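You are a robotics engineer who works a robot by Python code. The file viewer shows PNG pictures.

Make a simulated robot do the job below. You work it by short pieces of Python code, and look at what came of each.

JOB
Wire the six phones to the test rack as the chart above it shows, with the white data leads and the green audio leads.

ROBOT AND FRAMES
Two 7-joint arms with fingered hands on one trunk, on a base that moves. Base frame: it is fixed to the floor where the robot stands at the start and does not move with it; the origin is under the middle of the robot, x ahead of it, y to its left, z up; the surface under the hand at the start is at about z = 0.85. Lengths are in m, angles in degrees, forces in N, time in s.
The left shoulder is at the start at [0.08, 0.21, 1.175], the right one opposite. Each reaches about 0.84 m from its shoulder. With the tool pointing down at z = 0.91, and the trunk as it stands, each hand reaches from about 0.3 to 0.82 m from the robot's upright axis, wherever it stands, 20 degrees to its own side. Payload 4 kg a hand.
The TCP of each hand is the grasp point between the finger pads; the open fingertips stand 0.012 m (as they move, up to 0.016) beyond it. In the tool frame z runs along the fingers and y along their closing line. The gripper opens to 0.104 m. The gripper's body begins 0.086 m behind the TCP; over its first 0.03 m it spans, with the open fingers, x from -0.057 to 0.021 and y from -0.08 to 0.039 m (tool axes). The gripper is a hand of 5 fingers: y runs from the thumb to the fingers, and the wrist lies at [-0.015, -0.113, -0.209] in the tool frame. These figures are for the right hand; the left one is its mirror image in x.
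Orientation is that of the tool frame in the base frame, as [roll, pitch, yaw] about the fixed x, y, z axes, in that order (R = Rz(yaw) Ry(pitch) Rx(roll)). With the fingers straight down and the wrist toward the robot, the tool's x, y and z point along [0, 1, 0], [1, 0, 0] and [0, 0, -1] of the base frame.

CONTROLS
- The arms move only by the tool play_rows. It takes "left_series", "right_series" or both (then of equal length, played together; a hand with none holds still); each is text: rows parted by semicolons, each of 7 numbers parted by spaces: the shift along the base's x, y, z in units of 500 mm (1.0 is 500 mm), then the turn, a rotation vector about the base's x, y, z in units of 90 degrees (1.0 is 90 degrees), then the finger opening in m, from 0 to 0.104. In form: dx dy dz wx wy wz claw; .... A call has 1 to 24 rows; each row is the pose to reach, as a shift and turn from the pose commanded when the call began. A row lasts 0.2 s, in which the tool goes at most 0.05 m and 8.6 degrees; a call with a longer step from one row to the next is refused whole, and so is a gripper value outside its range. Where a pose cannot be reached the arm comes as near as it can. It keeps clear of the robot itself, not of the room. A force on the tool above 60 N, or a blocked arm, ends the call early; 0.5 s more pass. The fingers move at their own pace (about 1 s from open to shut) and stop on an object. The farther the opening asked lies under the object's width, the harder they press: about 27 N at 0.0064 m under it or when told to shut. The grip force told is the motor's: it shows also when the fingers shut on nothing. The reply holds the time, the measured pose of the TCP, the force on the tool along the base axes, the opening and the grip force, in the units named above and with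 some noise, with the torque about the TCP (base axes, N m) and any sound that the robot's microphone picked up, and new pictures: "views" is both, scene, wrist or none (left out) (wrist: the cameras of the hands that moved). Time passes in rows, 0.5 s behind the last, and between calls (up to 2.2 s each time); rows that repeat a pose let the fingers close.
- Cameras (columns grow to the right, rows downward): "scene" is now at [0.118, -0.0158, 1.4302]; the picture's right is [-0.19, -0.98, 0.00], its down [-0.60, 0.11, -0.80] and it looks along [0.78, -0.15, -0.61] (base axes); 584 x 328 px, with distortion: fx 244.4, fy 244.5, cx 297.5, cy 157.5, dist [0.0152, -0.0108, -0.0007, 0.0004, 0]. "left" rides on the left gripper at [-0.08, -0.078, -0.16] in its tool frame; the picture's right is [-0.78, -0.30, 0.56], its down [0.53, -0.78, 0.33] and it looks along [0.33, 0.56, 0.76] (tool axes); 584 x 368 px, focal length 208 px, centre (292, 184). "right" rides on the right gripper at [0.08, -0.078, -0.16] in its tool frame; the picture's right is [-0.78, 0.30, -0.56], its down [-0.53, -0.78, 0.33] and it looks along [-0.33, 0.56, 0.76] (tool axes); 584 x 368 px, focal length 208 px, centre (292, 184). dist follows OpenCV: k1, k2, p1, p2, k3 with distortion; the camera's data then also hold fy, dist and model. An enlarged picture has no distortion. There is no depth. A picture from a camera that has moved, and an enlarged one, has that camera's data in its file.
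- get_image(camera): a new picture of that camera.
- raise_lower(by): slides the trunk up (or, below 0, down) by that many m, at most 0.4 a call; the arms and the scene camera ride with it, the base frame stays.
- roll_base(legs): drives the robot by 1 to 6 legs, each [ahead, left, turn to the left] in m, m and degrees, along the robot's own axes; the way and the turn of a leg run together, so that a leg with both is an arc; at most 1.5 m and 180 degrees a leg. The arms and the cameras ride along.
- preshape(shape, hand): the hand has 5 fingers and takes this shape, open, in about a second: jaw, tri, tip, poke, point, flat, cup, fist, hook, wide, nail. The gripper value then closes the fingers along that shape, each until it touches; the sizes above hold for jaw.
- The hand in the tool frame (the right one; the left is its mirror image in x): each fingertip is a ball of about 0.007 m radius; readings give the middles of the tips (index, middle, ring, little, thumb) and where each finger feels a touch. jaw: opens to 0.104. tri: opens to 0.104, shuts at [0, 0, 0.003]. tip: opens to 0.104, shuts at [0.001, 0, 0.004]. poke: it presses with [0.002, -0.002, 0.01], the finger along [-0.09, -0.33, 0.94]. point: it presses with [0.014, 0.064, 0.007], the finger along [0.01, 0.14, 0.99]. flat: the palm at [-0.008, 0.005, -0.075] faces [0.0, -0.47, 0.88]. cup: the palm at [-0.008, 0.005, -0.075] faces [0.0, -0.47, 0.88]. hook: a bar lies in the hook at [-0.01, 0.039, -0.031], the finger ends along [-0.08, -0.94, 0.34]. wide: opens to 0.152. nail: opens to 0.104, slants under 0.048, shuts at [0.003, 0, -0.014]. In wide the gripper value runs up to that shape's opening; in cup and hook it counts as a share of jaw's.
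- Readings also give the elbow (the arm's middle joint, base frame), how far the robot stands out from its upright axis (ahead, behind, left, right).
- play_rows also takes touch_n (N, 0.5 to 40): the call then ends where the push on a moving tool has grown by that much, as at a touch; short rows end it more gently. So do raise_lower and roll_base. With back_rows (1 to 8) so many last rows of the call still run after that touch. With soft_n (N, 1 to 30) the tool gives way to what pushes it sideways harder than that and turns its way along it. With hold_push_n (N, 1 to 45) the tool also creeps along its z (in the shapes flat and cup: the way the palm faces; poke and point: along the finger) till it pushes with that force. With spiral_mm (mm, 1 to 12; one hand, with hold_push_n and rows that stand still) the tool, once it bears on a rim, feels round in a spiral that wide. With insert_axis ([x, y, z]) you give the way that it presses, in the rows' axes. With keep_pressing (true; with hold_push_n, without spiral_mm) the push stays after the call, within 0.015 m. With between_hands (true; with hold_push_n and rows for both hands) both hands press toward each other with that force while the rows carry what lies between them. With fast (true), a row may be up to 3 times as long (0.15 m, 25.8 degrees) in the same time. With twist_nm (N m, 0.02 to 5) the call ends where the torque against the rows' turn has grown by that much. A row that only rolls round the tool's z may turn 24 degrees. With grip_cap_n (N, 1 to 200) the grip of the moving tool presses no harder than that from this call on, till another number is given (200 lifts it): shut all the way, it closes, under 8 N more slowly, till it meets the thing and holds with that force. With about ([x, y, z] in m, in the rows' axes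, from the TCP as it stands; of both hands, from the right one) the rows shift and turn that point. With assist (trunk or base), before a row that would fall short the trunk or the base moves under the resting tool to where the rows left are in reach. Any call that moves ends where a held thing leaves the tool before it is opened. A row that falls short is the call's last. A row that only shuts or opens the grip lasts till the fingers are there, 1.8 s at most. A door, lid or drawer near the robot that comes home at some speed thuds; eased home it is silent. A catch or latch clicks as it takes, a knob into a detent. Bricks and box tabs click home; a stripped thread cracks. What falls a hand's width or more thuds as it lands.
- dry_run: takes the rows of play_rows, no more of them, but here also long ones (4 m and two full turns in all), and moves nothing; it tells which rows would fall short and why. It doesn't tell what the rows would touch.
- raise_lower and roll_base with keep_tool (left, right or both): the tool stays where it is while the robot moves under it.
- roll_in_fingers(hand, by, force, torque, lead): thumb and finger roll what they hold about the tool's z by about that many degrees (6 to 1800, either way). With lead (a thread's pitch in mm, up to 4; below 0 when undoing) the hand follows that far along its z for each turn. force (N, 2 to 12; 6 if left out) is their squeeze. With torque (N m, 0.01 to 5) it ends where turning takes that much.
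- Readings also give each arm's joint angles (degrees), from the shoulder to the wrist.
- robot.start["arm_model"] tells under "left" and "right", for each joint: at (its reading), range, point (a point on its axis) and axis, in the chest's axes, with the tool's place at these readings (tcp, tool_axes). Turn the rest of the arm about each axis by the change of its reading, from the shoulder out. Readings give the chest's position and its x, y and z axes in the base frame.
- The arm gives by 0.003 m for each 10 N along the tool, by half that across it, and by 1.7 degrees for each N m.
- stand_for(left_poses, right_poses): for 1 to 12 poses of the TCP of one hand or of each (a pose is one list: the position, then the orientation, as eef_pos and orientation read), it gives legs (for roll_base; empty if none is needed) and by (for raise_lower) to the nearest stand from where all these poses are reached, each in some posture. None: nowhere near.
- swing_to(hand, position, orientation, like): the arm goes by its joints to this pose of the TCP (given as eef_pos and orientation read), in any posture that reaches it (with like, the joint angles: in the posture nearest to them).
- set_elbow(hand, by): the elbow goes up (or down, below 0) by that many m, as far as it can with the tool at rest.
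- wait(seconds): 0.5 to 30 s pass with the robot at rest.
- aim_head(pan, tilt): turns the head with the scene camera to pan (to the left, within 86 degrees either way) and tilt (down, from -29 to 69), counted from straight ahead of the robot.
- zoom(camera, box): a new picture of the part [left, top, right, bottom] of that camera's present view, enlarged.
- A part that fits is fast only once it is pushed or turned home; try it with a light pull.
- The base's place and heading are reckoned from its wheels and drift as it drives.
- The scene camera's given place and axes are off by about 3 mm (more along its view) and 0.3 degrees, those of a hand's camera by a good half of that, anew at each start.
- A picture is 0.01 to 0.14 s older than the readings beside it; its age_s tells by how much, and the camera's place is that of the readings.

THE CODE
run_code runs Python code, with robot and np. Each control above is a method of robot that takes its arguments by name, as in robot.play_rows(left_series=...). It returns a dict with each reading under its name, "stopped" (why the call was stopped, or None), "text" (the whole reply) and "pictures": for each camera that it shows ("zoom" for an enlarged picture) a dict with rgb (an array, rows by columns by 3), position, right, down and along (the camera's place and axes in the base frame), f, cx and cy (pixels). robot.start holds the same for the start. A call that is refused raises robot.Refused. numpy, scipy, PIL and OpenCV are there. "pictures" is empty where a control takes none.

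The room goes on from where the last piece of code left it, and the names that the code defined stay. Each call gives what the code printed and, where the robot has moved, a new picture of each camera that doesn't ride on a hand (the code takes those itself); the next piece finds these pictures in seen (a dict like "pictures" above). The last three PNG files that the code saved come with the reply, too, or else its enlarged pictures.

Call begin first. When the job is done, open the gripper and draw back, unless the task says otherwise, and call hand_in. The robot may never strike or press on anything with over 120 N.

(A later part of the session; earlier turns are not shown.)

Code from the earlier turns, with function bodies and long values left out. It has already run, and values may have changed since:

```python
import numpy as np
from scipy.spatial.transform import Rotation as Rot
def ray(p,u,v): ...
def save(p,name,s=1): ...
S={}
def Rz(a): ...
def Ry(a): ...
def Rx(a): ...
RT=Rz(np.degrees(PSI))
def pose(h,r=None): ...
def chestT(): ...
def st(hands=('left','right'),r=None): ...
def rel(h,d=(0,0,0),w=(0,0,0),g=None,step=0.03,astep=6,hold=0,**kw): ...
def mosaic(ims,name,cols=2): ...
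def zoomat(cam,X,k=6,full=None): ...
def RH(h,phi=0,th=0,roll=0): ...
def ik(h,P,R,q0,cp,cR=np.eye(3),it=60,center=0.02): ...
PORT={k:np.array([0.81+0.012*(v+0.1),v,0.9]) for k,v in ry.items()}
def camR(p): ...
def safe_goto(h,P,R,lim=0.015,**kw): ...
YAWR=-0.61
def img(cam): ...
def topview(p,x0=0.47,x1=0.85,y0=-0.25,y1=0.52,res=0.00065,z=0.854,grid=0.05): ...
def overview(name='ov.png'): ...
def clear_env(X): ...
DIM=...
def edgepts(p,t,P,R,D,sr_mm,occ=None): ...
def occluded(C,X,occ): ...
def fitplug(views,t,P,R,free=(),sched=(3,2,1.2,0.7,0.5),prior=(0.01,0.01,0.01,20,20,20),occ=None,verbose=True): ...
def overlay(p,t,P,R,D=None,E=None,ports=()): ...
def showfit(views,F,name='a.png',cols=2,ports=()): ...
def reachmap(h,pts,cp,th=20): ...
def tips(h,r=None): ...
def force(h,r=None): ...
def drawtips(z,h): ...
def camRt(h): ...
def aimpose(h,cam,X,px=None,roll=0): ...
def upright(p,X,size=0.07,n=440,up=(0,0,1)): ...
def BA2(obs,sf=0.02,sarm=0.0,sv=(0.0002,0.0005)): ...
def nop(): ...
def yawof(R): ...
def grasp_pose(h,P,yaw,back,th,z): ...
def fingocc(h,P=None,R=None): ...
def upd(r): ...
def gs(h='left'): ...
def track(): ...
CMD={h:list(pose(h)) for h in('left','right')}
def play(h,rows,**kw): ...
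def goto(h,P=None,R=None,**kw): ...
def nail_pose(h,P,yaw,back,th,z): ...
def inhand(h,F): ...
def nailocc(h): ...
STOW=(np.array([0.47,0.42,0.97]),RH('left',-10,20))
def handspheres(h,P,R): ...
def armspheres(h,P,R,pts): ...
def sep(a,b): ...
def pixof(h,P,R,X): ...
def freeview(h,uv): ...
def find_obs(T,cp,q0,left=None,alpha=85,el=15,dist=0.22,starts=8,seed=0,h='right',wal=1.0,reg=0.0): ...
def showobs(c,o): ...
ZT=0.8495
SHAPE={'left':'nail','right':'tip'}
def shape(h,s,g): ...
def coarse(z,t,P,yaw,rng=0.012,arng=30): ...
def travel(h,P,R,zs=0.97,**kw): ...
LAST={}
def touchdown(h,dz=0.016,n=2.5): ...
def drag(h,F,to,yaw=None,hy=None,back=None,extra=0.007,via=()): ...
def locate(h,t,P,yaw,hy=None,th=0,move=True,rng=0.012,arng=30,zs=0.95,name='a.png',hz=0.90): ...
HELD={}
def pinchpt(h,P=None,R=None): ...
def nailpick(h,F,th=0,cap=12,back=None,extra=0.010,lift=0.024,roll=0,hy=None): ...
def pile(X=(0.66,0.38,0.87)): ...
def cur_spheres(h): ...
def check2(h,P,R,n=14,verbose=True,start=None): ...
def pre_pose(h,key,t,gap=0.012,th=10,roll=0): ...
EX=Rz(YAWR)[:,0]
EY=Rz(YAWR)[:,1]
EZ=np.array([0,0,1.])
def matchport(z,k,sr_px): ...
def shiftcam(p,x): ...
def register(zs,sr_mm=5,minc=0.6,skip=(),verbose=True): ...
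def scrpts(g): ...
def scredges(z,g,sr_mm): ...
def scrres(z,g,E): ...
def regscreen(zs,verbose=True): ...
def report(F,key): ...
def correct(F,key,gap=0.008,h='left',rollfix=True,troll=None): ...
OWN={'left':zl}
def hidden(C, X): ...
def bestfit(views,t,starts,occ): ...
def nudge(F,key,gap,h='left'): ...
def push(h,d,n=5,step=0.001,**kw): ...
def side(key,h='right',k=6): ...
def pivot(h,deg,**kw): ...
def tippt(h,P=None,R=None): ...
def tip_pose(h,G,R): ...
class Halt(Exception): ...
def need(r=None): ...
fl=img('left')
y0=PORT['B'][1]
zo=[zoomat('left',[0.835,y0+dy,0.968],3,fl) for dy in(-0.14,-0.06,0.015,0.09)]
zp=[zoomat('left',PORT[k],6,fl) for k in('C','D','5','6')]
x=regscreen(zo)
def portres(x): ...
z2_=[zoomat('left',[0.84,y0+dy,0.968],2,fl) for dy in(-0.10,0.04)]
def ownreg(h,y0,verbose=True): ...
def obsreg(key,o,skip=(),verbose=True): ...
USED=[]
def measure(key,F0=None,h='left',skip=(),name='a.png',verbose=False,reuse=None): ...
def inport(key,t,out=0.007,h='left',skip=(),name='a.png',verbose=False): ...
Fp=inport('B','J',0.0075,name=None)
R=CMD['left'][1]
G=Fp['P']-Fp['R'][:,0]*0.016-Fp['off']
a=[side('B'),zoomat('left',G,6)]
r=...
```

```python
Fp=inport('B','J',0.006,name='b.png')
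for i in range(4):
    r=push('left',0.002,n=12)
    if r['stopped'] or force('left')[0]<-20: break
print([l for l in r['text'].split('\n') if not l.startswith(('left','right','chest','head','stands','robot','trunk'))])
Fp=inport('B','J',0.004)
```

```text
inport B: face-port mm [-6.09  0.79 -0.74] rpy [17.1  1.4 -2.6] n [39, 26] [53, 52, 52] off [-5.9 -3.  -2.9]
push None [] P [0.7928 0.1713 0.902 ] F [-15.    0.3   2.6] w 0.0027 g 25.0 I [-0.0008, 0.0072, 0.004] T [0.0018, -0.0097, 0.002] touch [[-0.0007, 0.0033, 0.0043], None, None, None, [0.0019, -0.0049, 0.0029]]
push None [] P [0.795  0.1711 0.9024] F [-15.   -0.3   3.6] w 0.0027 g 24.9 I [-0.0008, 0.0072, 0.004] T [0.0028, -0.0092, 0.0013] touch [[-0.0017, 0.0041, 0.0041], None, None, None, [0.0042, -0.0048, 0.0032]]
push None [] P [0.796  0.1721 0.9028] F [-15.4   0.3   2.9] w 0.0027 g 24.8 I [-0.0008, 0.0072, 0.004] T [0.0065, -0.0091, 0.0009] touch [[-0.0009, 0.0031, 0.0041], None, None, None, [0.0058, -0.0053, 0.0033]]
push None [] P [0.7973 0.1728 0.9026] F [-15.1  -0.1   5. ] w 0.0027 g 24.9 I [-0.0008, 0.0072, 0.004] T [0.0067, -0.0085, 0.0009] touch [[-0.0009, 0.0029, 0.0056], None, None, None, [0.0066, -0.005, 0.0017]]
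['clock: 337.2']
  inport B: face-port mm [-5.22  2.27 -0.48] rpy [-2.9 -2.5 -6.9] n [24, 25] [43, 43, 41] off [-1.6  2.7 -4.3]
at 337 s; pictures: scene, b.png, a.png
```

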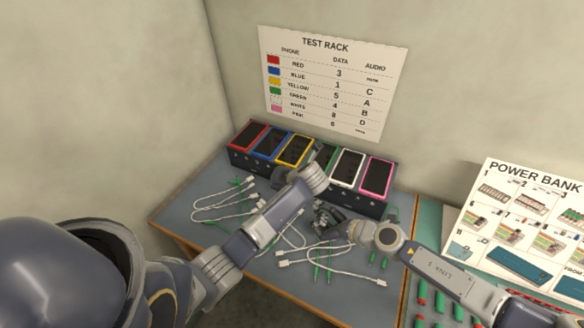

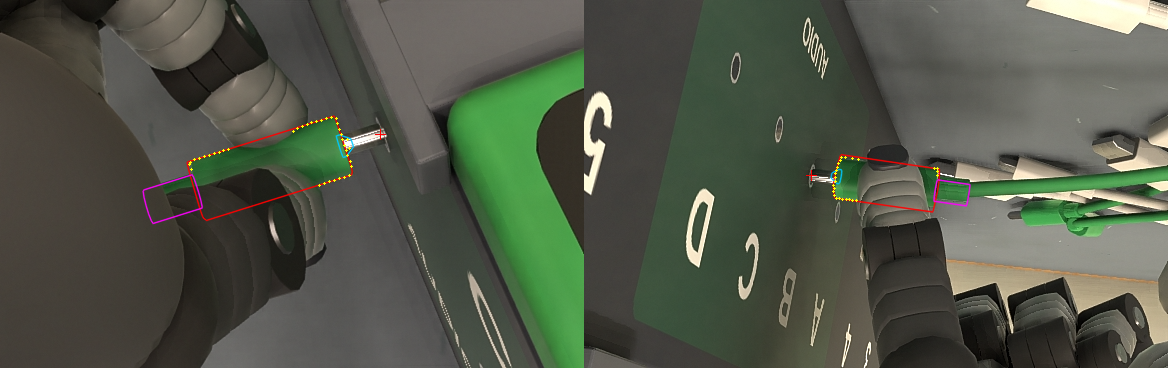

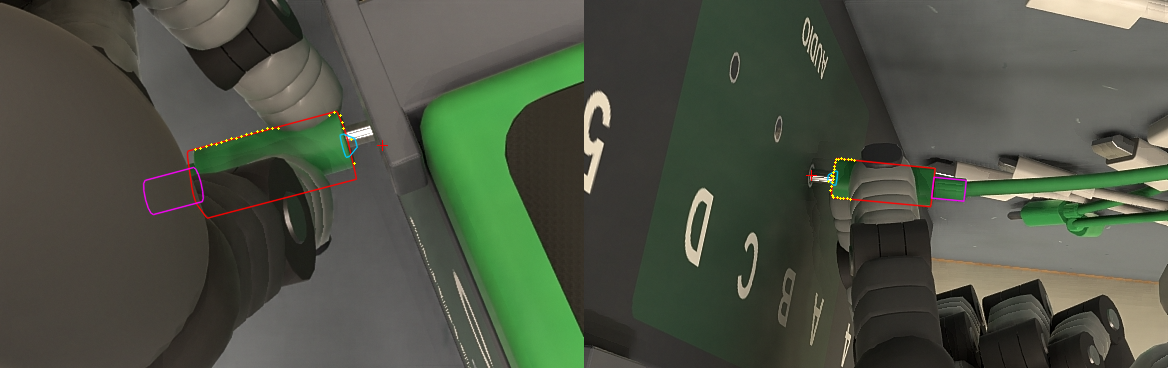

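```python
upd(robot.wait(seconds=0.6));print('torque',RT.T@np.array(S['left_torque']));gs()
rel('left',-EX*0.010,step=0.002,hold=2);gs();print('torque',RT.T@np.array(S['left_torque']))
rel('left',g=0.019,hold=2);gs()
Fp=inport('B','J',0.005)
```

```text
torque [-0.0095  0.0285  0.17  ]
 P [0.8007 0.1721 0.906 ] F [-13.2   0.5   6.8] w 0.0025 g 24.9 I [-0.0015, 0.0049, 0.0026] T [0.0067, -0.0085, 0.0009] touch [[-0.0007, 0.0025, 0.0054], None, None, None, [0.0081, -0.0054, 0.0014]]
 P [0.797  0.1705 0.908 ] F [0.1 1.5 7.9] w 0.0003 g 25.1 I [-0.0029, 0.0038, 0.0027] T [0.0025, -0.0048, 0.0024] touch [None, None, None, None, None]
torque [ 0.0063 -0.019   0.02  ]
 P [0.7979 0.1704 0.9099] F [-0.3 -2.1  0.4] w 0.0187 g 0.0 I [-0.0003, 0.0158, 0.0039] T [0.0004, -0.0173, 0.0027] touch [None, None, None, None, None]
  inport B: face-port mm [-5.72 -0.85  0.12] rpy [-4.7 -2.3 -0.4] n [37, 30] [67, 67, 66] off [ 0.1 -2.6  0.3]
at 342 s; pictures: scene, a.png
```

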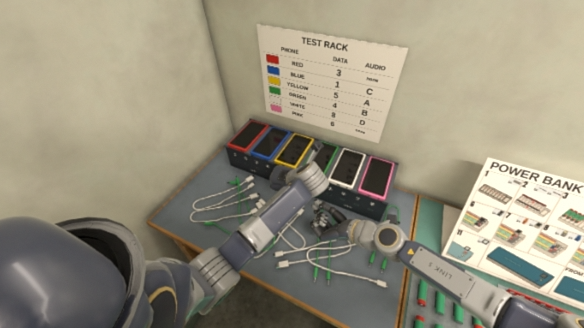

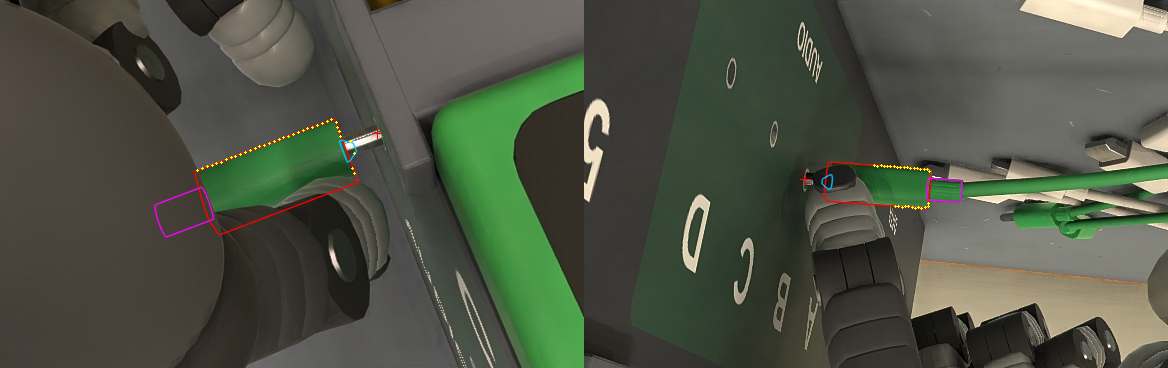

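```python
CMD['left']=list(pose('left'))
rel('left',(-0.02,0,0.02))
def left_at(key,ths=(10,50),back=0.03,roll=0):
    cp,_=chestT();out=[];q=S['left_joint angles']
    for th in ths:
        R=RH('left',YAWR,th,roll);P=PORT[key]-EX*back;q,e,m,pts=ik('left',P,R,q,cp);sp=armspheres('left',P,R,pts);out.append(sp)
        print('  th',th,'err %.3f marg %.0f'%(e,m),'env',(clear_env(sp[0])-sp[1])[4:].min().round(3),'to right',sep(sp,cur_spheres('right')).round(3))
    return np.concatenate([o[0] for o in out]),np.concatenate([o[1] for o in out])
L=left_at('B',(10,30,50))
cp,_=chestT();cands=find_obs(PORT['B']-[0.012,0,0],cp,np.array(S['right_joint angles']),L,starts=2,dist=0.32,el=12,alpha=82)
c,o=cands[0];showobs(c,o);check2('right',o['P'],o['R']);nop()
```

```text
th 10 err 0.000 marg 22 env 0.018 to right 0.046
  th 30 err 0.000 marg 40 env 0.042 to right 0.035
  th 50 err 0.000 marg 40 env 0.026 to right 0.025
cost 1.2 a 81 e 8 D 0.37 uv [342. 102.] cl 0.035 sl 0.040 m 26 cam [ 0.744 -0.193  0.947] P [ 0.779 -0.023  1.035] q [  18.   56. -121.   62. -106.  -49.   16.]
check2 right err 0.0000 marg 51 env 0.035 other 0.056 q [   5.   18.  -36.   62.  -43.   37. -107.]
at 343 s; pictures: scene
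```

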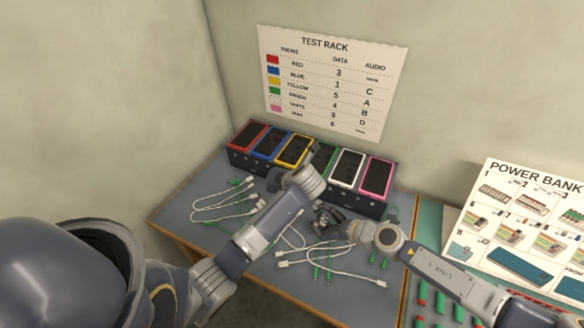

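```python
rel('right',(0,-0.03,0))
R=RH('left',YAWR,50);G=PORT['B']-EX*0.028+[0,0.003,0.02]
goto('left',tip_pose('left',G,R),R,g=0.018);gs()
Fp=inport('B','J',0.006,name=None)
G=Fp['P']-Fp['R'][:,0]*0.017-Fp['off']
goto('left',tip_pose('left',G,R),R,step=0.005,hold=1);gs()
Fp=inport('B','J',0.006)
print((Fp['R'].T@(tippt('left')+Fp['off']-Fp['P'])*1000).round(1))
```

```text
P [0.78   0.174  0.9213] F [ 0.6 -0.   0.1] w 0.0187 g 0.1 I [-0.0003, 0.0158, 0.0039] T [0.0004, -0.0173, 0.0027] touch [None, None, None, None, None]
  inport B: face-port mm [-6.06 -0.49  0.02] rpy [-3.3 -2.3  0.2] n [41, 74] [107, 106, 103] off [-0.9 -0.7 -1.1]
 P [0.7869 0.1701 0.9023] F [-0.7 -0.1 -0.1] w 0.0187 g 0.1 I [-0.0003, 0.0158, 0.0039] T [0.0004, -0.0173, 0.0027] touch [None, None, None, None, None]
  inport B: face-port mm [-6.17  0.21 -0.16] rpy [-1.5 -1.4  1.5] n [8, 30] [36, 35, 35] off [-0.3  1.9 -0.8]
[-16.2   2.3   0.3]
at 347 s; pictures: scene, a.png
```

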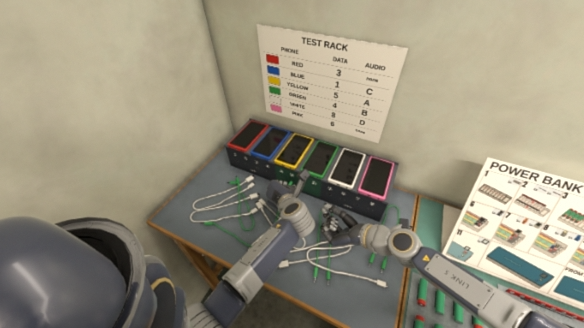

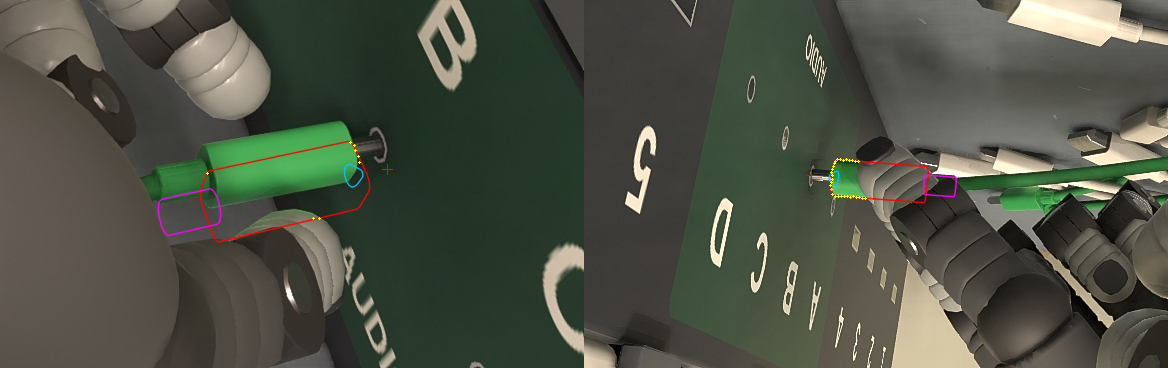

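```python
def tq(h='left'): return RT.T@np.array(S[h+'_torque'])
def g2(h='left'):
    F=RT.T@np.array(S.get(h+'_mean force',S[h+'_contact_force']));tc=S.get(h+'_touch') or [None]*5
    print(f" P {pose(h)[0]} F {F.round(1)} T {tq(h).round(2)} w {S[h+'_grip_width']} g {S[h+'_grasp_force']} tI {tc[0]} tT {tc[4]}",[v for k,v in S.items() if 'sound' in k or 'hear' in k] or '')
rel('left',g=0,hold=2,grip_cap_n=15);need();g2()
ims=[]
for i in range(7):
    rel('left',EX*0.002,step=0.001,hold=2);g2();need()
    if i in(2,4): ims.append(side('B'))
    if force('left')[0]<-16: break
mosaic(ims+[side('B'),zoomat('left',PORT['B']-EX*0.012,6)],'a.png')
```

```text
P [0.7879 0.1709 0.9019] F [-0.5  0.4  0.8] T [ 0.02 -0.05  0.02] w 0.0029 g 6.3 tI [-0.0013, 0.0032, 0.0047] tT [0.0015, -0.0052, 0.0035] 
 P [0.7884 0.1724 0.9032] F [-3.2  1.2  2.2] T [ 0.04 -0.01  0.02] w 0.002 g 15.3 tI [0.0002, 0.0015, 0.0048] tT [0.0019, -0.0064, 0.0037] 
 P [0.789  0.1721 0.903 ] F [-5.8  1.   3.5] T [ 0.01 -0.01 -0.02] w 0.0034 g 15.3 tI [0.0, 0.0028, 0.0052] tT [0.0028, -0.0045, 0.0028] 
 P [0.7906 0.1711 0.902 ] F [-8.4  1.4  3.2] T [-0.02  0.02  0.01] w 0.0035 g 15.0 tI [-0.0001, 0.0033, 0.0048] tT [0.0022, -0.0051, 0.0031] 
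 P [0.7895 0.1715 0.9026] F [-11.4   1.3   3.7] T [0.   0.03 0.02] w 0.0035 g 15.0 tI [0.0003, 0.0033, 0.005] tT [-0.0004, -0.0044, 0.0031] 
 P [0.7944 0.1705 0.9052] F [-7.4  0.4  7.4] T [-0.05 -0.02  0.02] w 0.0027 g 14.9 tI [-0.0011, 0.0015, 0.0051] tT [0.0, -0.003, 0.006] 
 P [0.7975 0.1693 0.906 ] F [-7.4  0.5  7.3] T [-0.02  0.02  0.01] w 0.0026 g 14.6 tI [-0.0006, 0.0029, 0.0064] tT [-0.0006, -0.0032, 0.0055] 
 P [0.8009 0.1706 0.9069] F [-7.2  1.   7.8] T [ 0.02 -0.06  0.  ] w 0.0023 g 15.1 tI [-0.0003, 0.0021, 0.0074] tT None
at 357 s; pictures: scene, a.png
```

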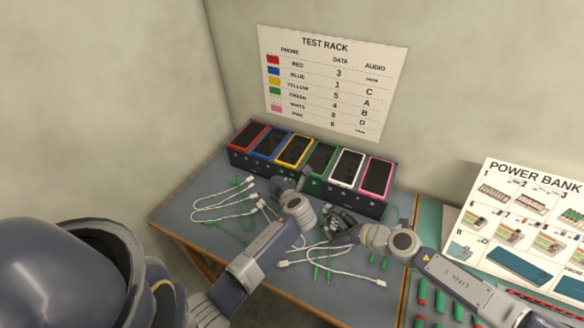

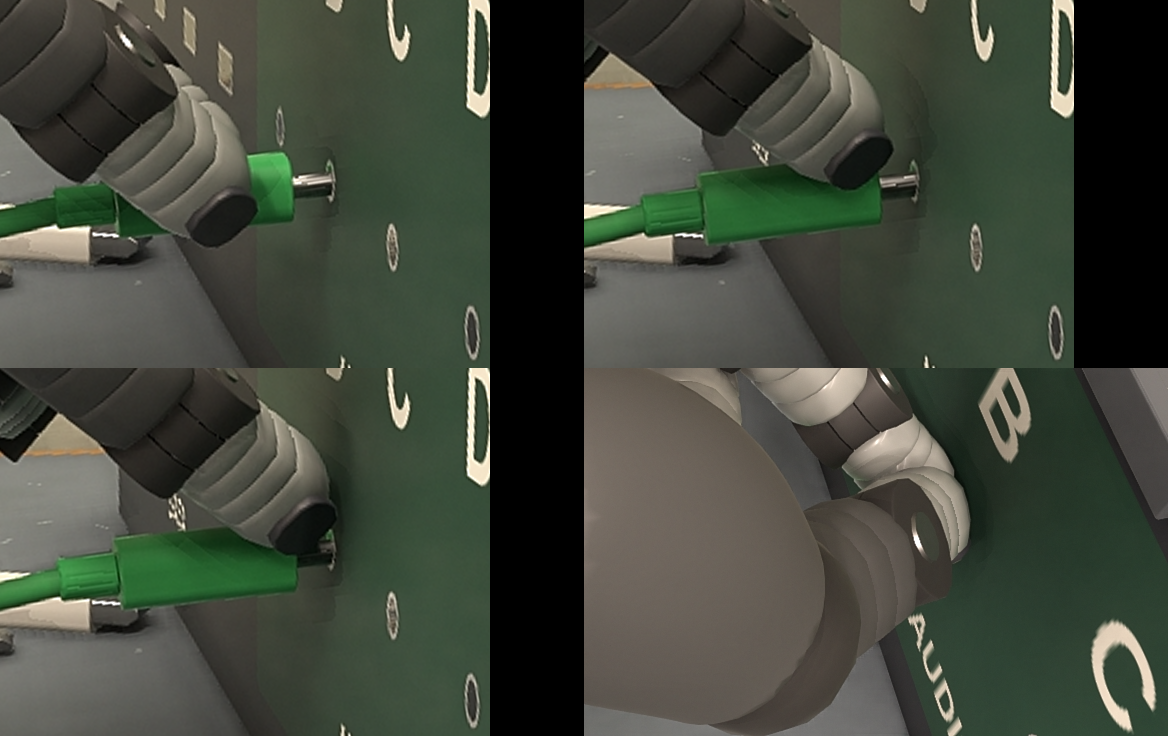

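```python
CMD['left']=list(pose('left'))
rel('left',(-0.012,0,0.012),step=0.004);rel('left',g=0.018,hold=1);CMD['left']=list(pose('left'))
def ownreg(h,y0,verbose=True):
    fl=img(h);sg=1 if h=='left' else -1
    if 0.811-fl['position'][0]>0.045:
        zs=[zoomat(h,[0.811,np.clip(y0+sg*dy,-0.09,0.39),0.93],2.5,fl) for dy in(-0.07,0.03)]
        x=register(zs,sr_mm=6,skip=tuple(USED),verbose=verbose)
        if x is not None: return fl,x
    ys=[np.clip(y0+sg*dy,-0.09,0.39) for dy in(-0.15,-0.07,0.015,0.09)];ys=[y for i,y in enumerate(ys) if all(abs(y-y2)>0.02 for y2 in ys[:i])]
    return fl,regscreen([zoomat(h,[0.838,y,0.968],3,fl) for y in ys],verbose)
USED=['B']
Fp=inport('B','J',0.005,name=None,verbose=True)
R=RH('left',YAWR,45);G=Fp['P']-Fp['R'][:,0]*0.017-Fp['off']-[0,0,0.001]
goto('left',tip_pose('left',G,R),R,step=0.005,hold=1);gs()
Fp=inport('B','J',0.005)
print((Fp['R'].T@(tippt('left')+Fp['off']-Fp['P'])*1000).round(1))
```

```text
STOP stopped in row 5 (left hand): the held thing left the tool; the commanded pose is now the measured one
reg [ 1.3 -1.6  0.4  1.9  1.   2.6] C:0.07 D:0.07 C:0.13 D:0.11 5:0.02 6:0.05 yellowC:0.03 whiteC:0.03 whiteJ:0.08
reg [-0.9 -3.3 -1.4  0.5  3.  -1.6] C:0.01 D:0.04 greenC:0.07 greenJ:0.02 3:0.04 4:0.01 A:0.03 yellowC:0.07 yellowJ:0.02
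  inport B: face-port mm [-8.28 -1.62 -0.02] rpy [ 2.2 -2.4  4.3] n [39, 47] [76, 55, 30] off [-1.3 -3.4 -1.6]
 P [0.7853 0.1711 0.9003] F [ 0.7 -0.6  0.1] w 0.0184 g 0.2 I [0.0, 0.0158, 0.0044] T [0.0002, -0.0177, 0.0031] touch [None, None, None, None, None]
  inport B: face-port mm [-8.06 -0.83 -0.51] rpy [21.  -1.3  4.2] n [72, 32] [90, 81, 79] off [-1.2 -1.6 -1.5]
[-17.1   0.7  -1.1]
at 361 s; pictures: scene, a.png
```

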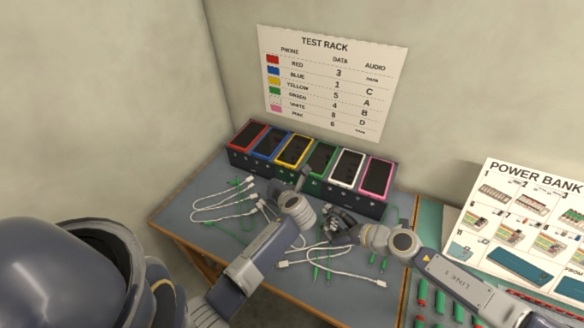

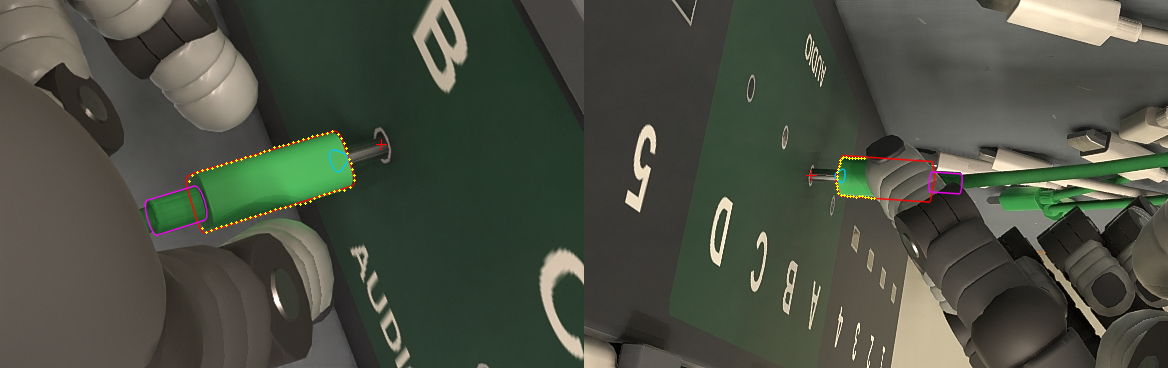

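```python
def mF(h='left'): return RT.T@np.array(S.get(h+'_mean force',S[h+'_contact_force']))
def gapnow(key,t,zr0=None):
    # distance of the plug's front face from the port, from the side view
    return None
rel('left',g=0,hold=4,grip_cap_n=27);need();g2()
ims=[]
for i in range(12):
    F_=mF();lat=np.clip(np.array([0,F_[1],F_[2]])*0.0004,-0.001,0.001)
    rel('left',EX*(0.0012 if i>0 else 0)+lat,hold=4);g2();need()
    if i in(3,5,7,9): ims.append(side('B'))
    if mF()[0]<-17: break
mosaic(ims+[side('B'),zoomat('left',PORT['B']-EX*0.012,6)],'a.png')
```

```text
P [0.7856 0.1711 0.9001] F [0.2 0.  0.3] T [ 0.01 -0.03  0.05] w 0.0044 g 27.0 tI [-0.0001, 0.005, 0.0044] tT [0.0002, -0.0027, 0.0024] 
 P [0.7856 0.1711 0.9   ] F [0.3 0.6 1. ] T [ 0.03 -0.01  0.01] w 0.0044 g 26.8 tI [-0.0009, 0.0048, 0.0037] tT [0.0002, -0.0029, 0.0035] 
 P [0.7854 0.1712 0.9006] F [-1.5  0.2  0.1] T [ 0.    0.   -0.01] w 0.0044 g 27.0 tI [-0.0011, 0.0049, 0.0038] tT [0.0003, -0.0037, 0.0029] 
 P [0.7857 0.1699 0.9005] F [-4.3  0.1  0.2] T [0. 0. 0.] w 0.0044 g 27.0 tI [-0.0012, 0.0052, 0.0035] tT [0.0017, -0.0032, 0.0031] 
 P [0.7861 0.17   0.9008] F [-5.   0.5  0.5] T [-0.01  0.03  0.04] w 0.0044 g 27.0 tI [-0.0012, 0.0048, 0.0046] tT [0.0014, -0.0023, 0.0026] 
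 P [0.7859 0.1709 0.9006] F [-7.1 -0.1  0.9] T [-0.02 -0.01 -0.01] w 0.0044 g 27.2 tI [-0.0006, 0.0047, 0.0037] tT [0.0011, -0.0024, 0.0027] 
 P [0.7881 0.1707 0.9024] F [-7.4 -0.1  1. ] T [0.02 0.05 0.03] w 0.0045 g 26.5 tI [-0.001, 0.0049, 0.0038] tT [-0.0003, -0.0032, 0.0028] 
 P [0.7886 0.1706 0.9027] F [-9.7 -0.6  1.3] T [-0.01  0.06  0.  ] w 0.0045 g 26.8 tI [-0.0007, 0.0045, 0.0035] tT [0.0002, -0.0028, 0.0037] 
 P [0.7881 0.1709 0.9012] F [-10.6  -0.6   0.6] T [-0.    0.01  0.03] w 0.0045 g 27.1 tI [-0.0017, 0.0052, 0.0037] tT [0.0004, -0.0027, 0.0034] 
 P [0.7941 0.1702 0.9065] F [-7.1  0.1  5.1] T [ 0.03 -0.01  0.01] w 0.0045 g 26.8 tI None tT None 
 P [0.7941 0.1705 0.9067] F [-3.6  0.3  5.1] T [ 0.02 -0.    0.06] w 0.0031 g 27.2 tI None tT None 
 P [0.7948 0.1691 0.9073] F [-4.8 -0.1  4. ] T [0.03 0.05 0.03] w 0.0031 g 27.2 tI None tT None 
 P [0.7952 0.1702 0.9078] F [-6.8 -0.8  3.7] T [0.01 0.04 0.06] w 0.0028 g 26.8 tI None tT None
at 376 s; pictures: scene, a.png
```

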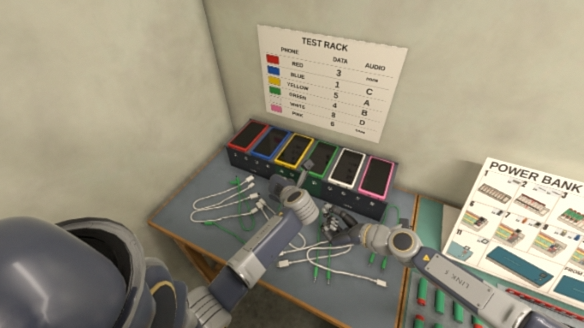

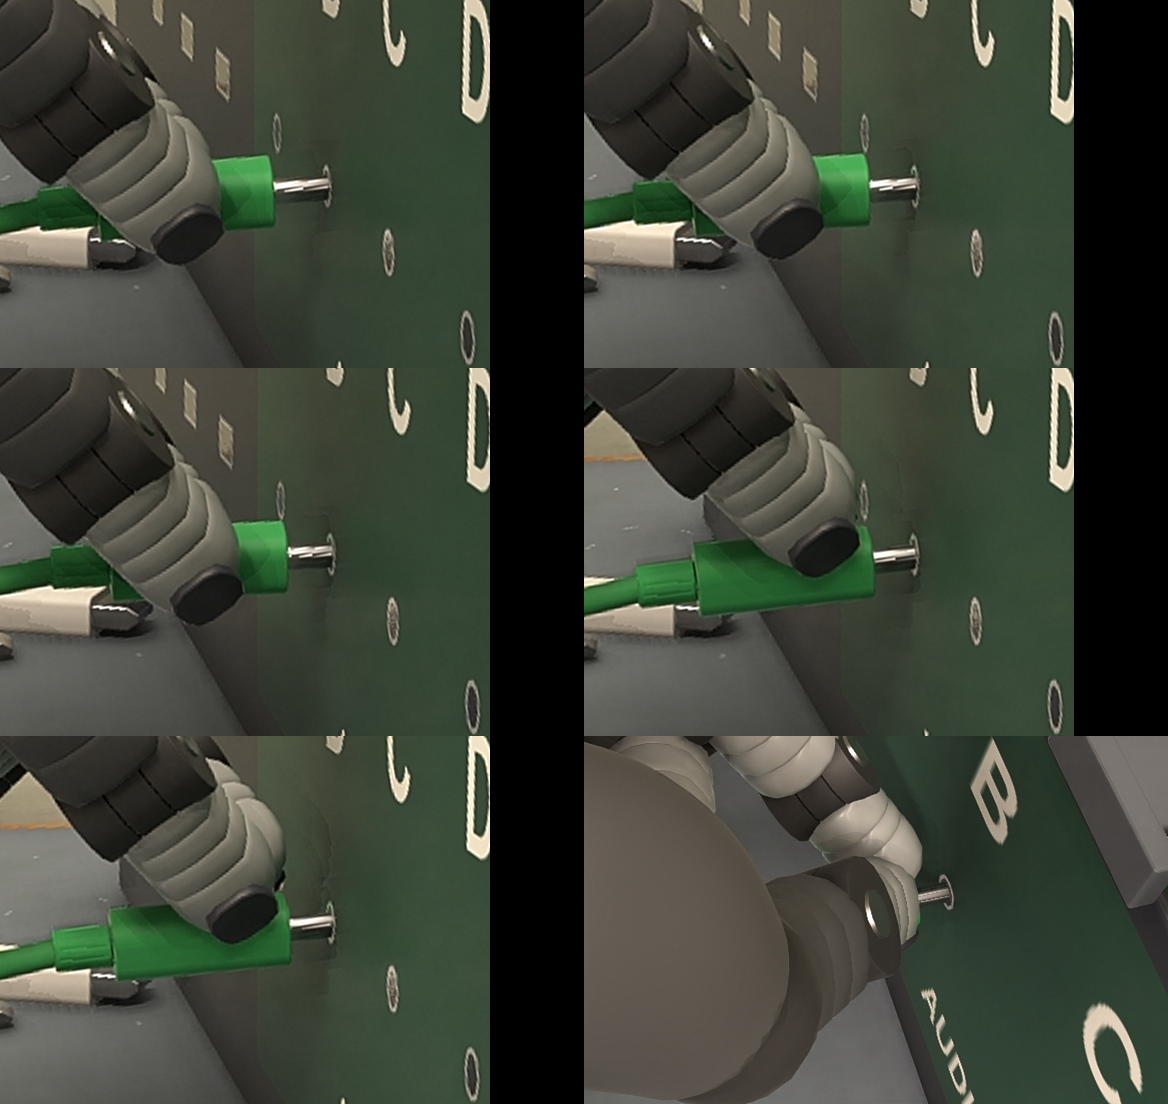

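```python
CMD['left']=list(pose('left'))
rel('left',(0,0,0.002),g=0.018,hold=1);rel('left',(-0.012,0,0.010),step=0.004);CMD['left']=list(pose('left'))
Fp=inport('B','J',0.006,name=None)
R=RH('left',YAWR,45);G=Fp['P']-Fp['R'][:,0]*0.0295-Fp['off']
goto('left',tip_pose('left',G,R),R,step=0.005,hold=1,g=0.016);gs()
Fp=inport('B','J',0.006)
print((Fp['R'].T@(tippt('left')+Fp['off']-Fp['P'])*1000).round(1))
```

```text
inport B: face-port mm [-6.32 -0.51 -0.09] rpy [ 2.7 -2.6 -0.3] n [44, 62] [96, 96, 96] off [-0.7 -2.9 -0.9]
 P [0.7733 0.1725 0.9013] F [-0.2 -0.1  0.4] w 0.0172 g 0.0 I [-0.0017, 0.0146, 0.0039] T [0.0006, -0.0158, 0.0023] touch [None, None, None, None, None]
  inport B: face-port mm [-6.28 -0.29 -0.08] rpy [ 7.1 -1.8  0.3] n [68, 65] [108, 108, 107] off [-1.  -2.5 -0.3]
[-29.8   0.5   0.2]
at 380 s; pictures: scene, a.png
```

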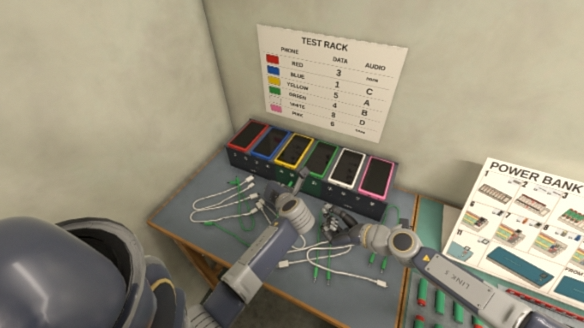

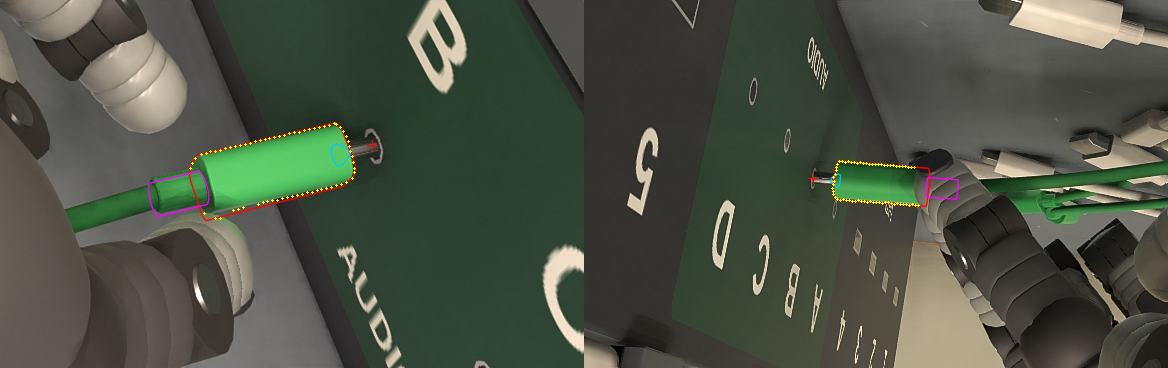

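```python
rel('left',(0,0,-0.001),g=0,hold=3,grip_cap_n=12);g2()
ims=[zoomat('left',PORT['B']-EX*0.018,6)]
for i in range(9):
    F_=mF();lat=np.clip(np.array([0,F_[1],0])*0.0004,-0.001,0.001)
    rel('left',EX*0.002+lat+[0,0,-0.0003],step=0.002,hold=2);g2()
    if i in(2,4,6): ims.append(side('B'))
    if mF()[0]<-24 or S['stopped'] or abs(mF()[2])>5: break
mosaic(ims+[side('B'),zoomat('left',PORT['B']-EX*0.018,6)],'a.png')
```

```text
P [0.7719 0.1736 0.9009] F [-1.   0.1  0.2] T [-0.04  0.04  0.01] w 0.0 g 5.2 tI [-0.0046, 0.0015, 0.0071] tT [-0.0037, -0.0082, 0.0067] 
 P [0.7737 0.172  0.9007] F [-4.5 -0.3  1.3] T [-0.04  0.02  0.02] w 0.0 g 11.8 tI None tT None 
 P [0.7739 0.1721 0.9005] F [-7.1  0.   1.6] T [-0.04 -0.01  0.08] w 0.0 g 11.4 tI None tT None 
 P [0.7751 0.1713 0.8993] F [-10.2   0.2   2.3] T [-0.02  0.02  0.03] w 0.0 g 11.3 tI [-0.0035, 0.001, 0.0061] tT None 
 P [0.7754 0.1717 0.8988] F [-15.1  -0.7   4.2] T [-0.01 -0.03  0.04] w 0.0 g 12.0 tI [-0.0027, 0.0004, 0.0051] tT None 
 P [0.7763 0.1726 0.8995] F [-17.2   0.    4.1] T [ 0.01 -0.03  0.08] w 0.0 g 12.3 tI [-0.0033, 0.0003, 0.0047] tT None 
 P [0.7767 0.1727 0.8996] F [-21.8   0.    4.1] T [0.02 0.02 0.08] w 0.0 g 12.0 tI [-0.0027, -0.0001, 0.0047] tT None 
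 P [0.7768 0.1727 0.8996] F [-24.5  -0.4   4.3] T [-0.    0.01  0.05] w 0.0 g 11.9 tI [-0.0035, 0.0002, 0.0048] tT None
at 388 s; pictures: scene, a.png
```

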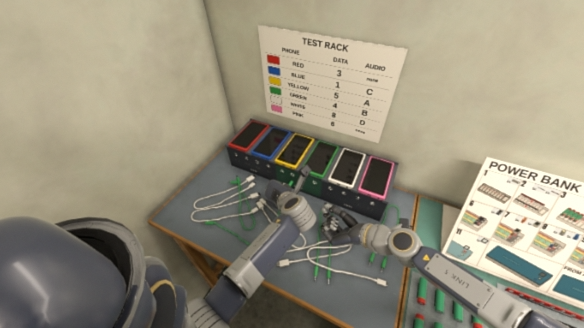

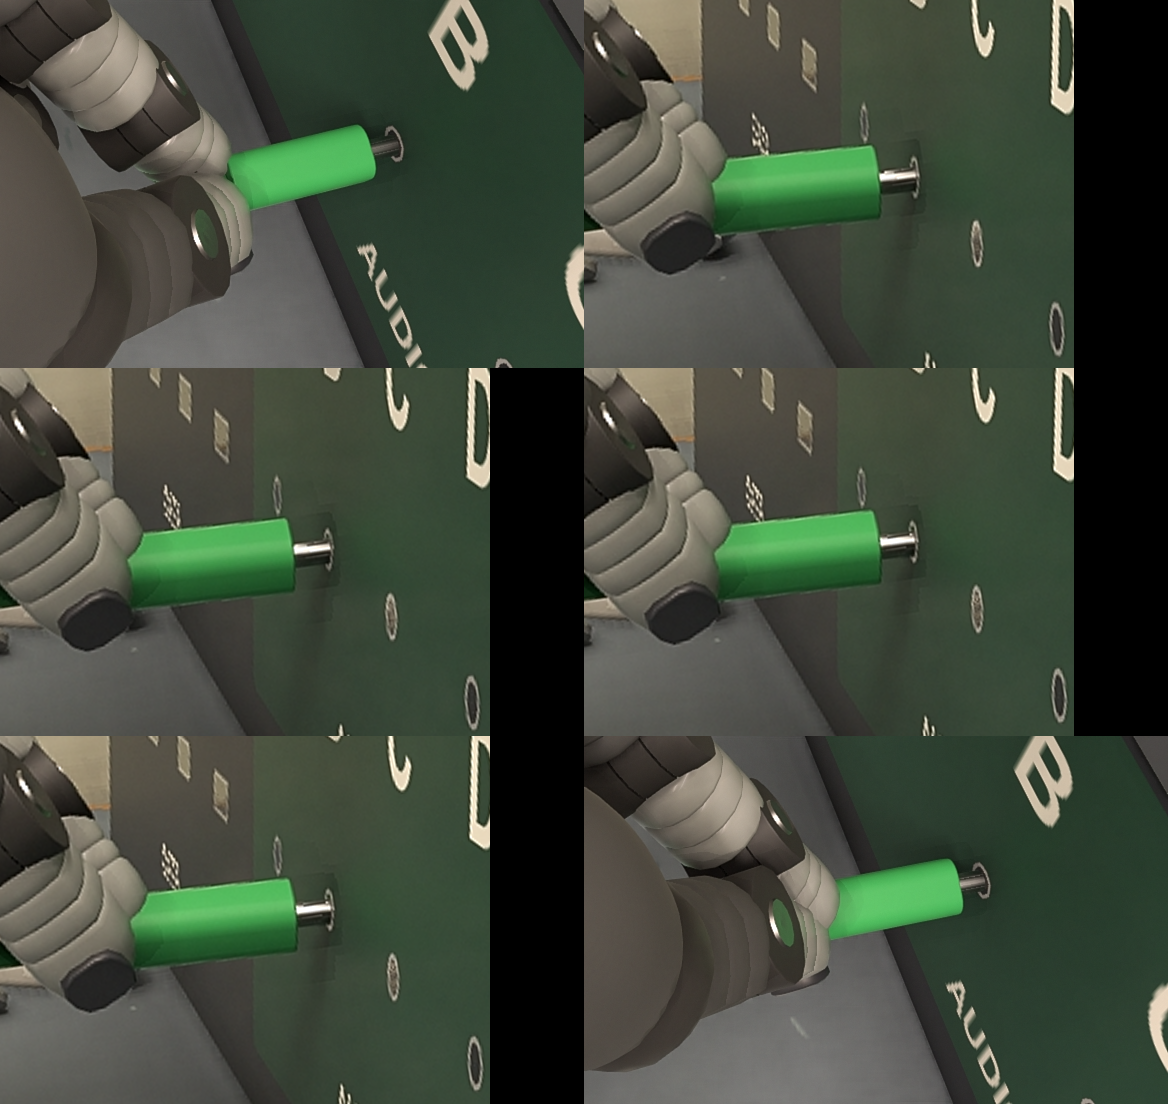

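```python
STD={'clock','trunk travel left (down, up)','robot x, y, heading','stands out','chest position','chest axes','head pan, tilt','left joints allow a turn about the tool\'s z of','right joints allow a turn about the tool\'s z of'}
def extra(r):
    o=[l for l in r['text'].split('\n') if not l.startswith(('left_','right_')) and l.split(':')[0] not in STD and not l.startswith('stopped in')]
    if o: print('   >>',o)
_play=play
def play(h,rows,**kw):
    r=_play(h,rows,**kw);extra(r);return r
ims=[]
for d in[(0,0,0.0012),(0,0,0.0012),(0,0,0.0012),(0,0.0015,0),(0,-0.003,0),(0,0.0015,0.001)]:
    rel('left',d,hold=2);g2();ims.append(side('B')['rgb'][90:290,100:400])
mosaic(ims,'a.png',3)
```

```text
P [0.7765 0.1726 0.9001] F [-24.6  -0.4   3.1] T [-0.02  0.06  0.06] w 0.0 g 11.5 tI [-0.0031, -0.0003, 0.0055] tT None 
 P [0.7768 0.1726 0.9006] F [-24.    0.    2.6] T [0.01 0.07 0.07] w 0.0 g 11.7 tI [-0.003, -0.0002, 0.005] tT None 
 P [0.776  0.1731 0.9009] F [-23.8  -0.1   1.8] T [-0.03  0.05  0.05] w 0.0 g 11.9 tI [-0.0027, 0.0007, 0.0054] tT None 
 P [0.7765 0.1724 0.9005] F [-23.1  -1.1   1.9] T [0.01 0.04 0.03] w 0.0 g 12.0 tI [-0.0031, 0.0003, 0.0048] tT None 
   >> ['heard: snap']
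 P [0.7803 0.1726 0.9011] F [-15.2   1.3   3.2] T [ 0.01 -0.03  0.05] w 0.0 g 11.7 tI [-0.0031, 0.002, 0.0067] tT None ['snap']
 P [0.7804 0.1728 0.9013] F [-15.1   0.3   1.8] T [-0.04  0.03  0.05] w 0.0 g 11.8 tI [-0.0036, 0.001, 0.0061] tT None ['snap']
at 393 s; pictures: scene, a.png
```

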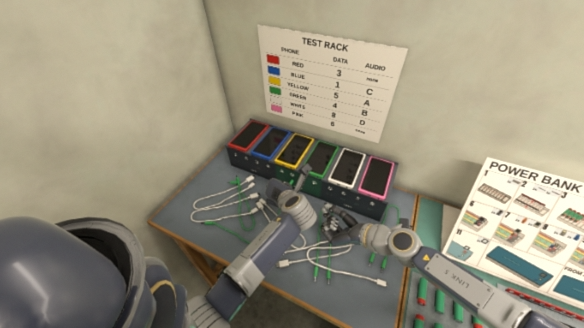

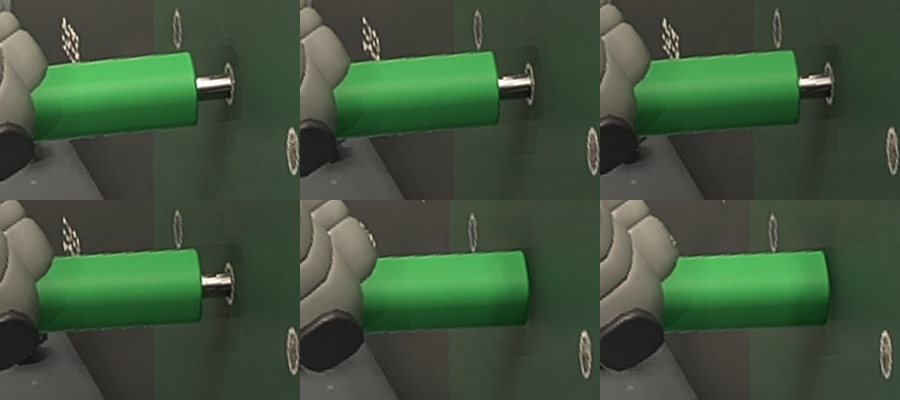

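```python
_upd=upd
def upd(r):
    S.pop('heard',None);return _upd(r)
print([k for k in S if 'hear' in k])
rel('left',-EX*0.011,step=0.003,hold=1);g2()
rel('left',g=0.016,hold=1);rel('left',(-0.005,0,0.022),step=0.008);CMD['left']=list(pose('left'))
Fp=inport('B','J',0.0005)
```

```text
['heard']
 P [0.7787 0.1719 0.9034] F [ 4.1 -0.4  0. ] T [0.04 0.   0.04] w 0.0 g 11.9 tI None tT None 
  inport B: face-port mm [-0.31 -0.5   0.27] rpy [ 8.9 -0.8  0.5] n [62, 75] [130, 127, 127] off [-1.7 -1.8 -0.8]
at 398 s; pictures: scene, a.png
```

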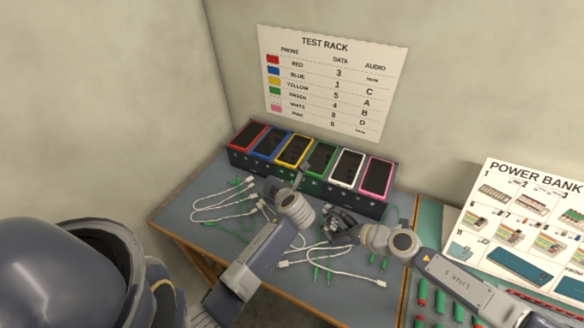

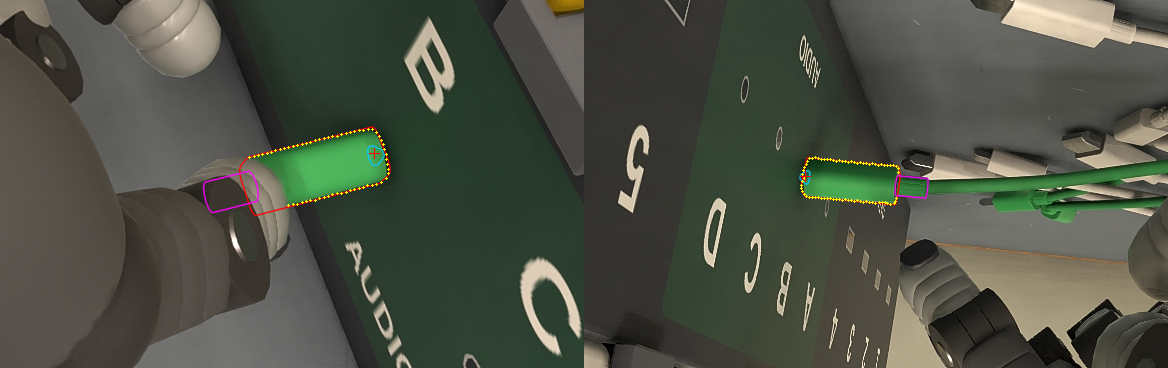

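```python
def stow():
    P0,R0=CMD['left']
    safe_goto('left',[min(P0[0],0.74),P0[1],max(P0[2],0.985)],R0,lim=-0.01)
    safe_goto('left',[0.62,max(P0[1],0.3),0.99],RH('left',-20,20));safe_goto('left',*STOW)
stow();ov=overview()
```

```text
at 403 s; pictures: scene, ov.png
```

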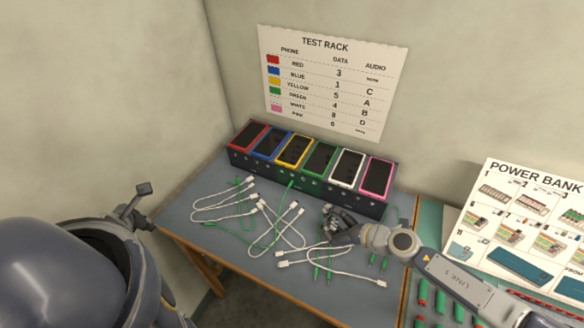

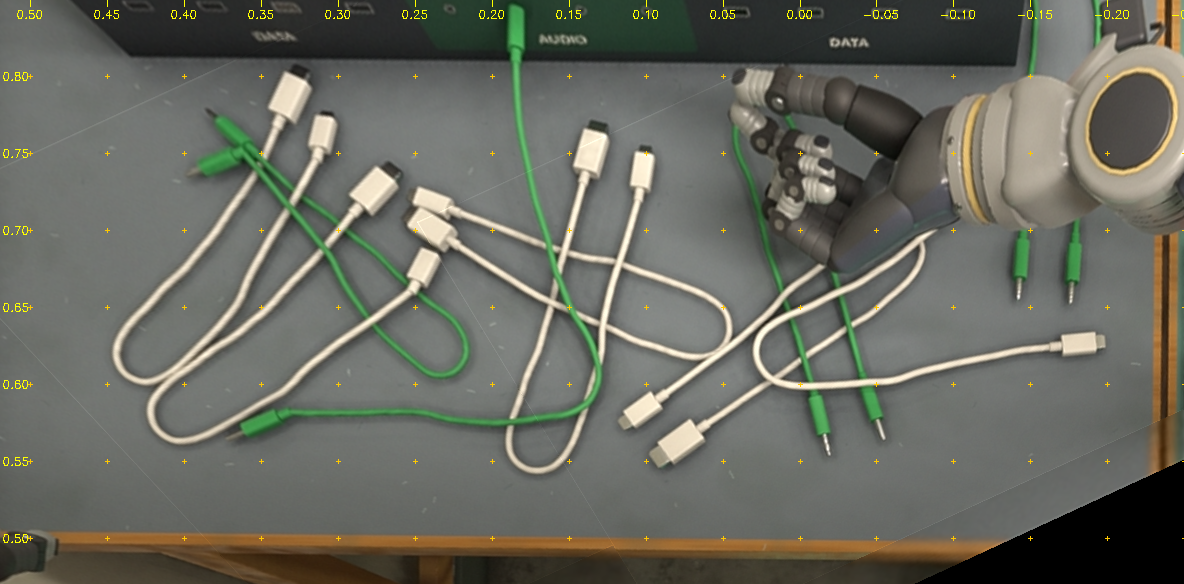

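```python
safe_goto('left',[0.62,0.40,0.97],RH('left',-50,15))
def peek(X,h='left',half=0.09,name='a.png',res=0.0003,k=None):
    f=img(h);X=np.r_[X[:2],0.854];zs=[f,zoomat(h,X,k or max(1.3,min(6,0.9*368/208*np.linalg.norm(X-f['position'])/(2*half))),f)]
    im=topview(zs,X[0]-half,X[0]+half,X[1]-half*1.4,X[1]+half*1.4,res,grid=0.02)
    if name: save(im,name)
    return im
peek([0.72,0.32]);
```

```text
at 405 s; pictures: scene, a.png
```

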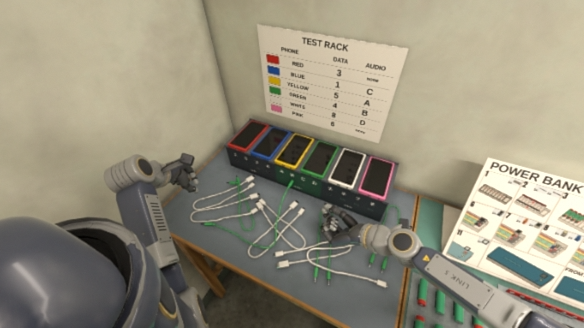

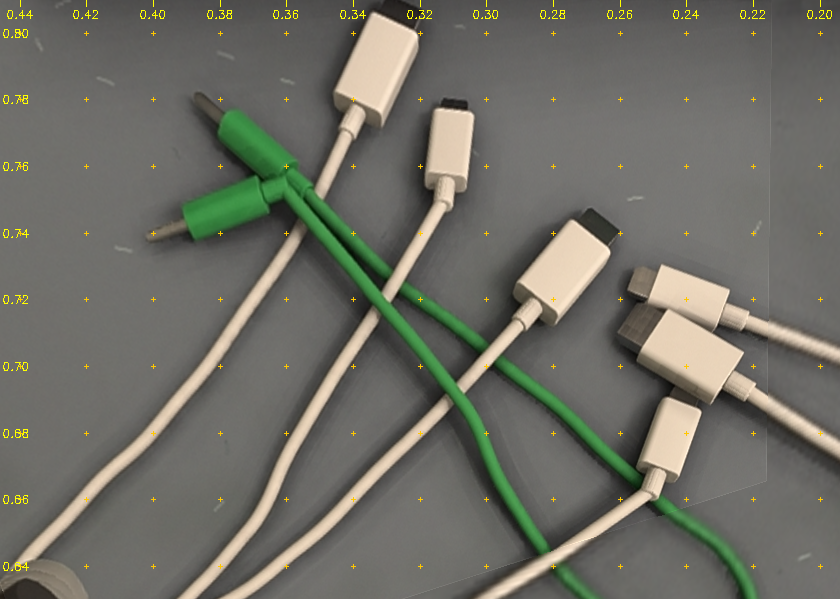

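```python
shape('left','tip',0.016)
def locate(h,t,P,yaw,hy=None,th=0,move=True,rng=0.012,arng=30,zs=0.95,name='a.png',hz=0.90,off=0.02):
    P=np.r_[P[:2],ZT+DIM[t]['t']/2];hy=yaw if hy is None else hy
    if move:
        G=P-Rz(yaw)[:,0]*DIM[t]['L']/2-Rz(hy)[:,0]*off;G[2]=hz
        travel(h,G,RH(h,hy,th),zs=zs)
    f=img(h);z=zoomat(h,P-Rz(yaw)[:,0]*0.011,4,f)
    P1,a,sc=coarse(z,t,P,yaw,rng,arng);z=zoomat(h,P1-Rz(a)[:,0]*0.011,6,f)
    F=fitplug([z],t,P1,Rz(a),sched=(3,2,1.2,0.7,0.5),prior=(.004,.004,.0002,3,3,10),occ=(nailocc if SHAPE[h]=='nail' else fingocc)(h))
    F['yaw']=yawof(F['R']);F['sc']=sc;LAST['loc']=[overlay(z,t,F['P'],F['R'],E=F['E'][0]),zoomat(h,P1-Rz(a)[:,0]*0.011,2.2,f)['rgb']]
    if name: mosaic(LAST['loc'],name)
    return F
F=locate('left','J',[0.743,0.39],112,hy=-68,rng=0.005,arng=15);l0=LAST['loc'];st(['left'])
```

```text
fit J: P [0.7408 0.3885 0.8539] rpy [  0.3   7.4 106.2] n [99] med 0.02 in 0.92 sd [0.32 0.16 0.41] [1.3 2.7 1. ] 
t=408.3 stopped=None
 left: P [0.7401 0.3991 0.8979] rpy [-179.9    0.3  111.8] F [-0.1 -0.1 -0.5] w 0.0189 g 0.1 q [49.9, 31.1, -16.8, 68.7, 17.3, -62.4, -13.7] elb [0.382 0.204 1.043]
at 408 s; pictures: scene, a.png
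```

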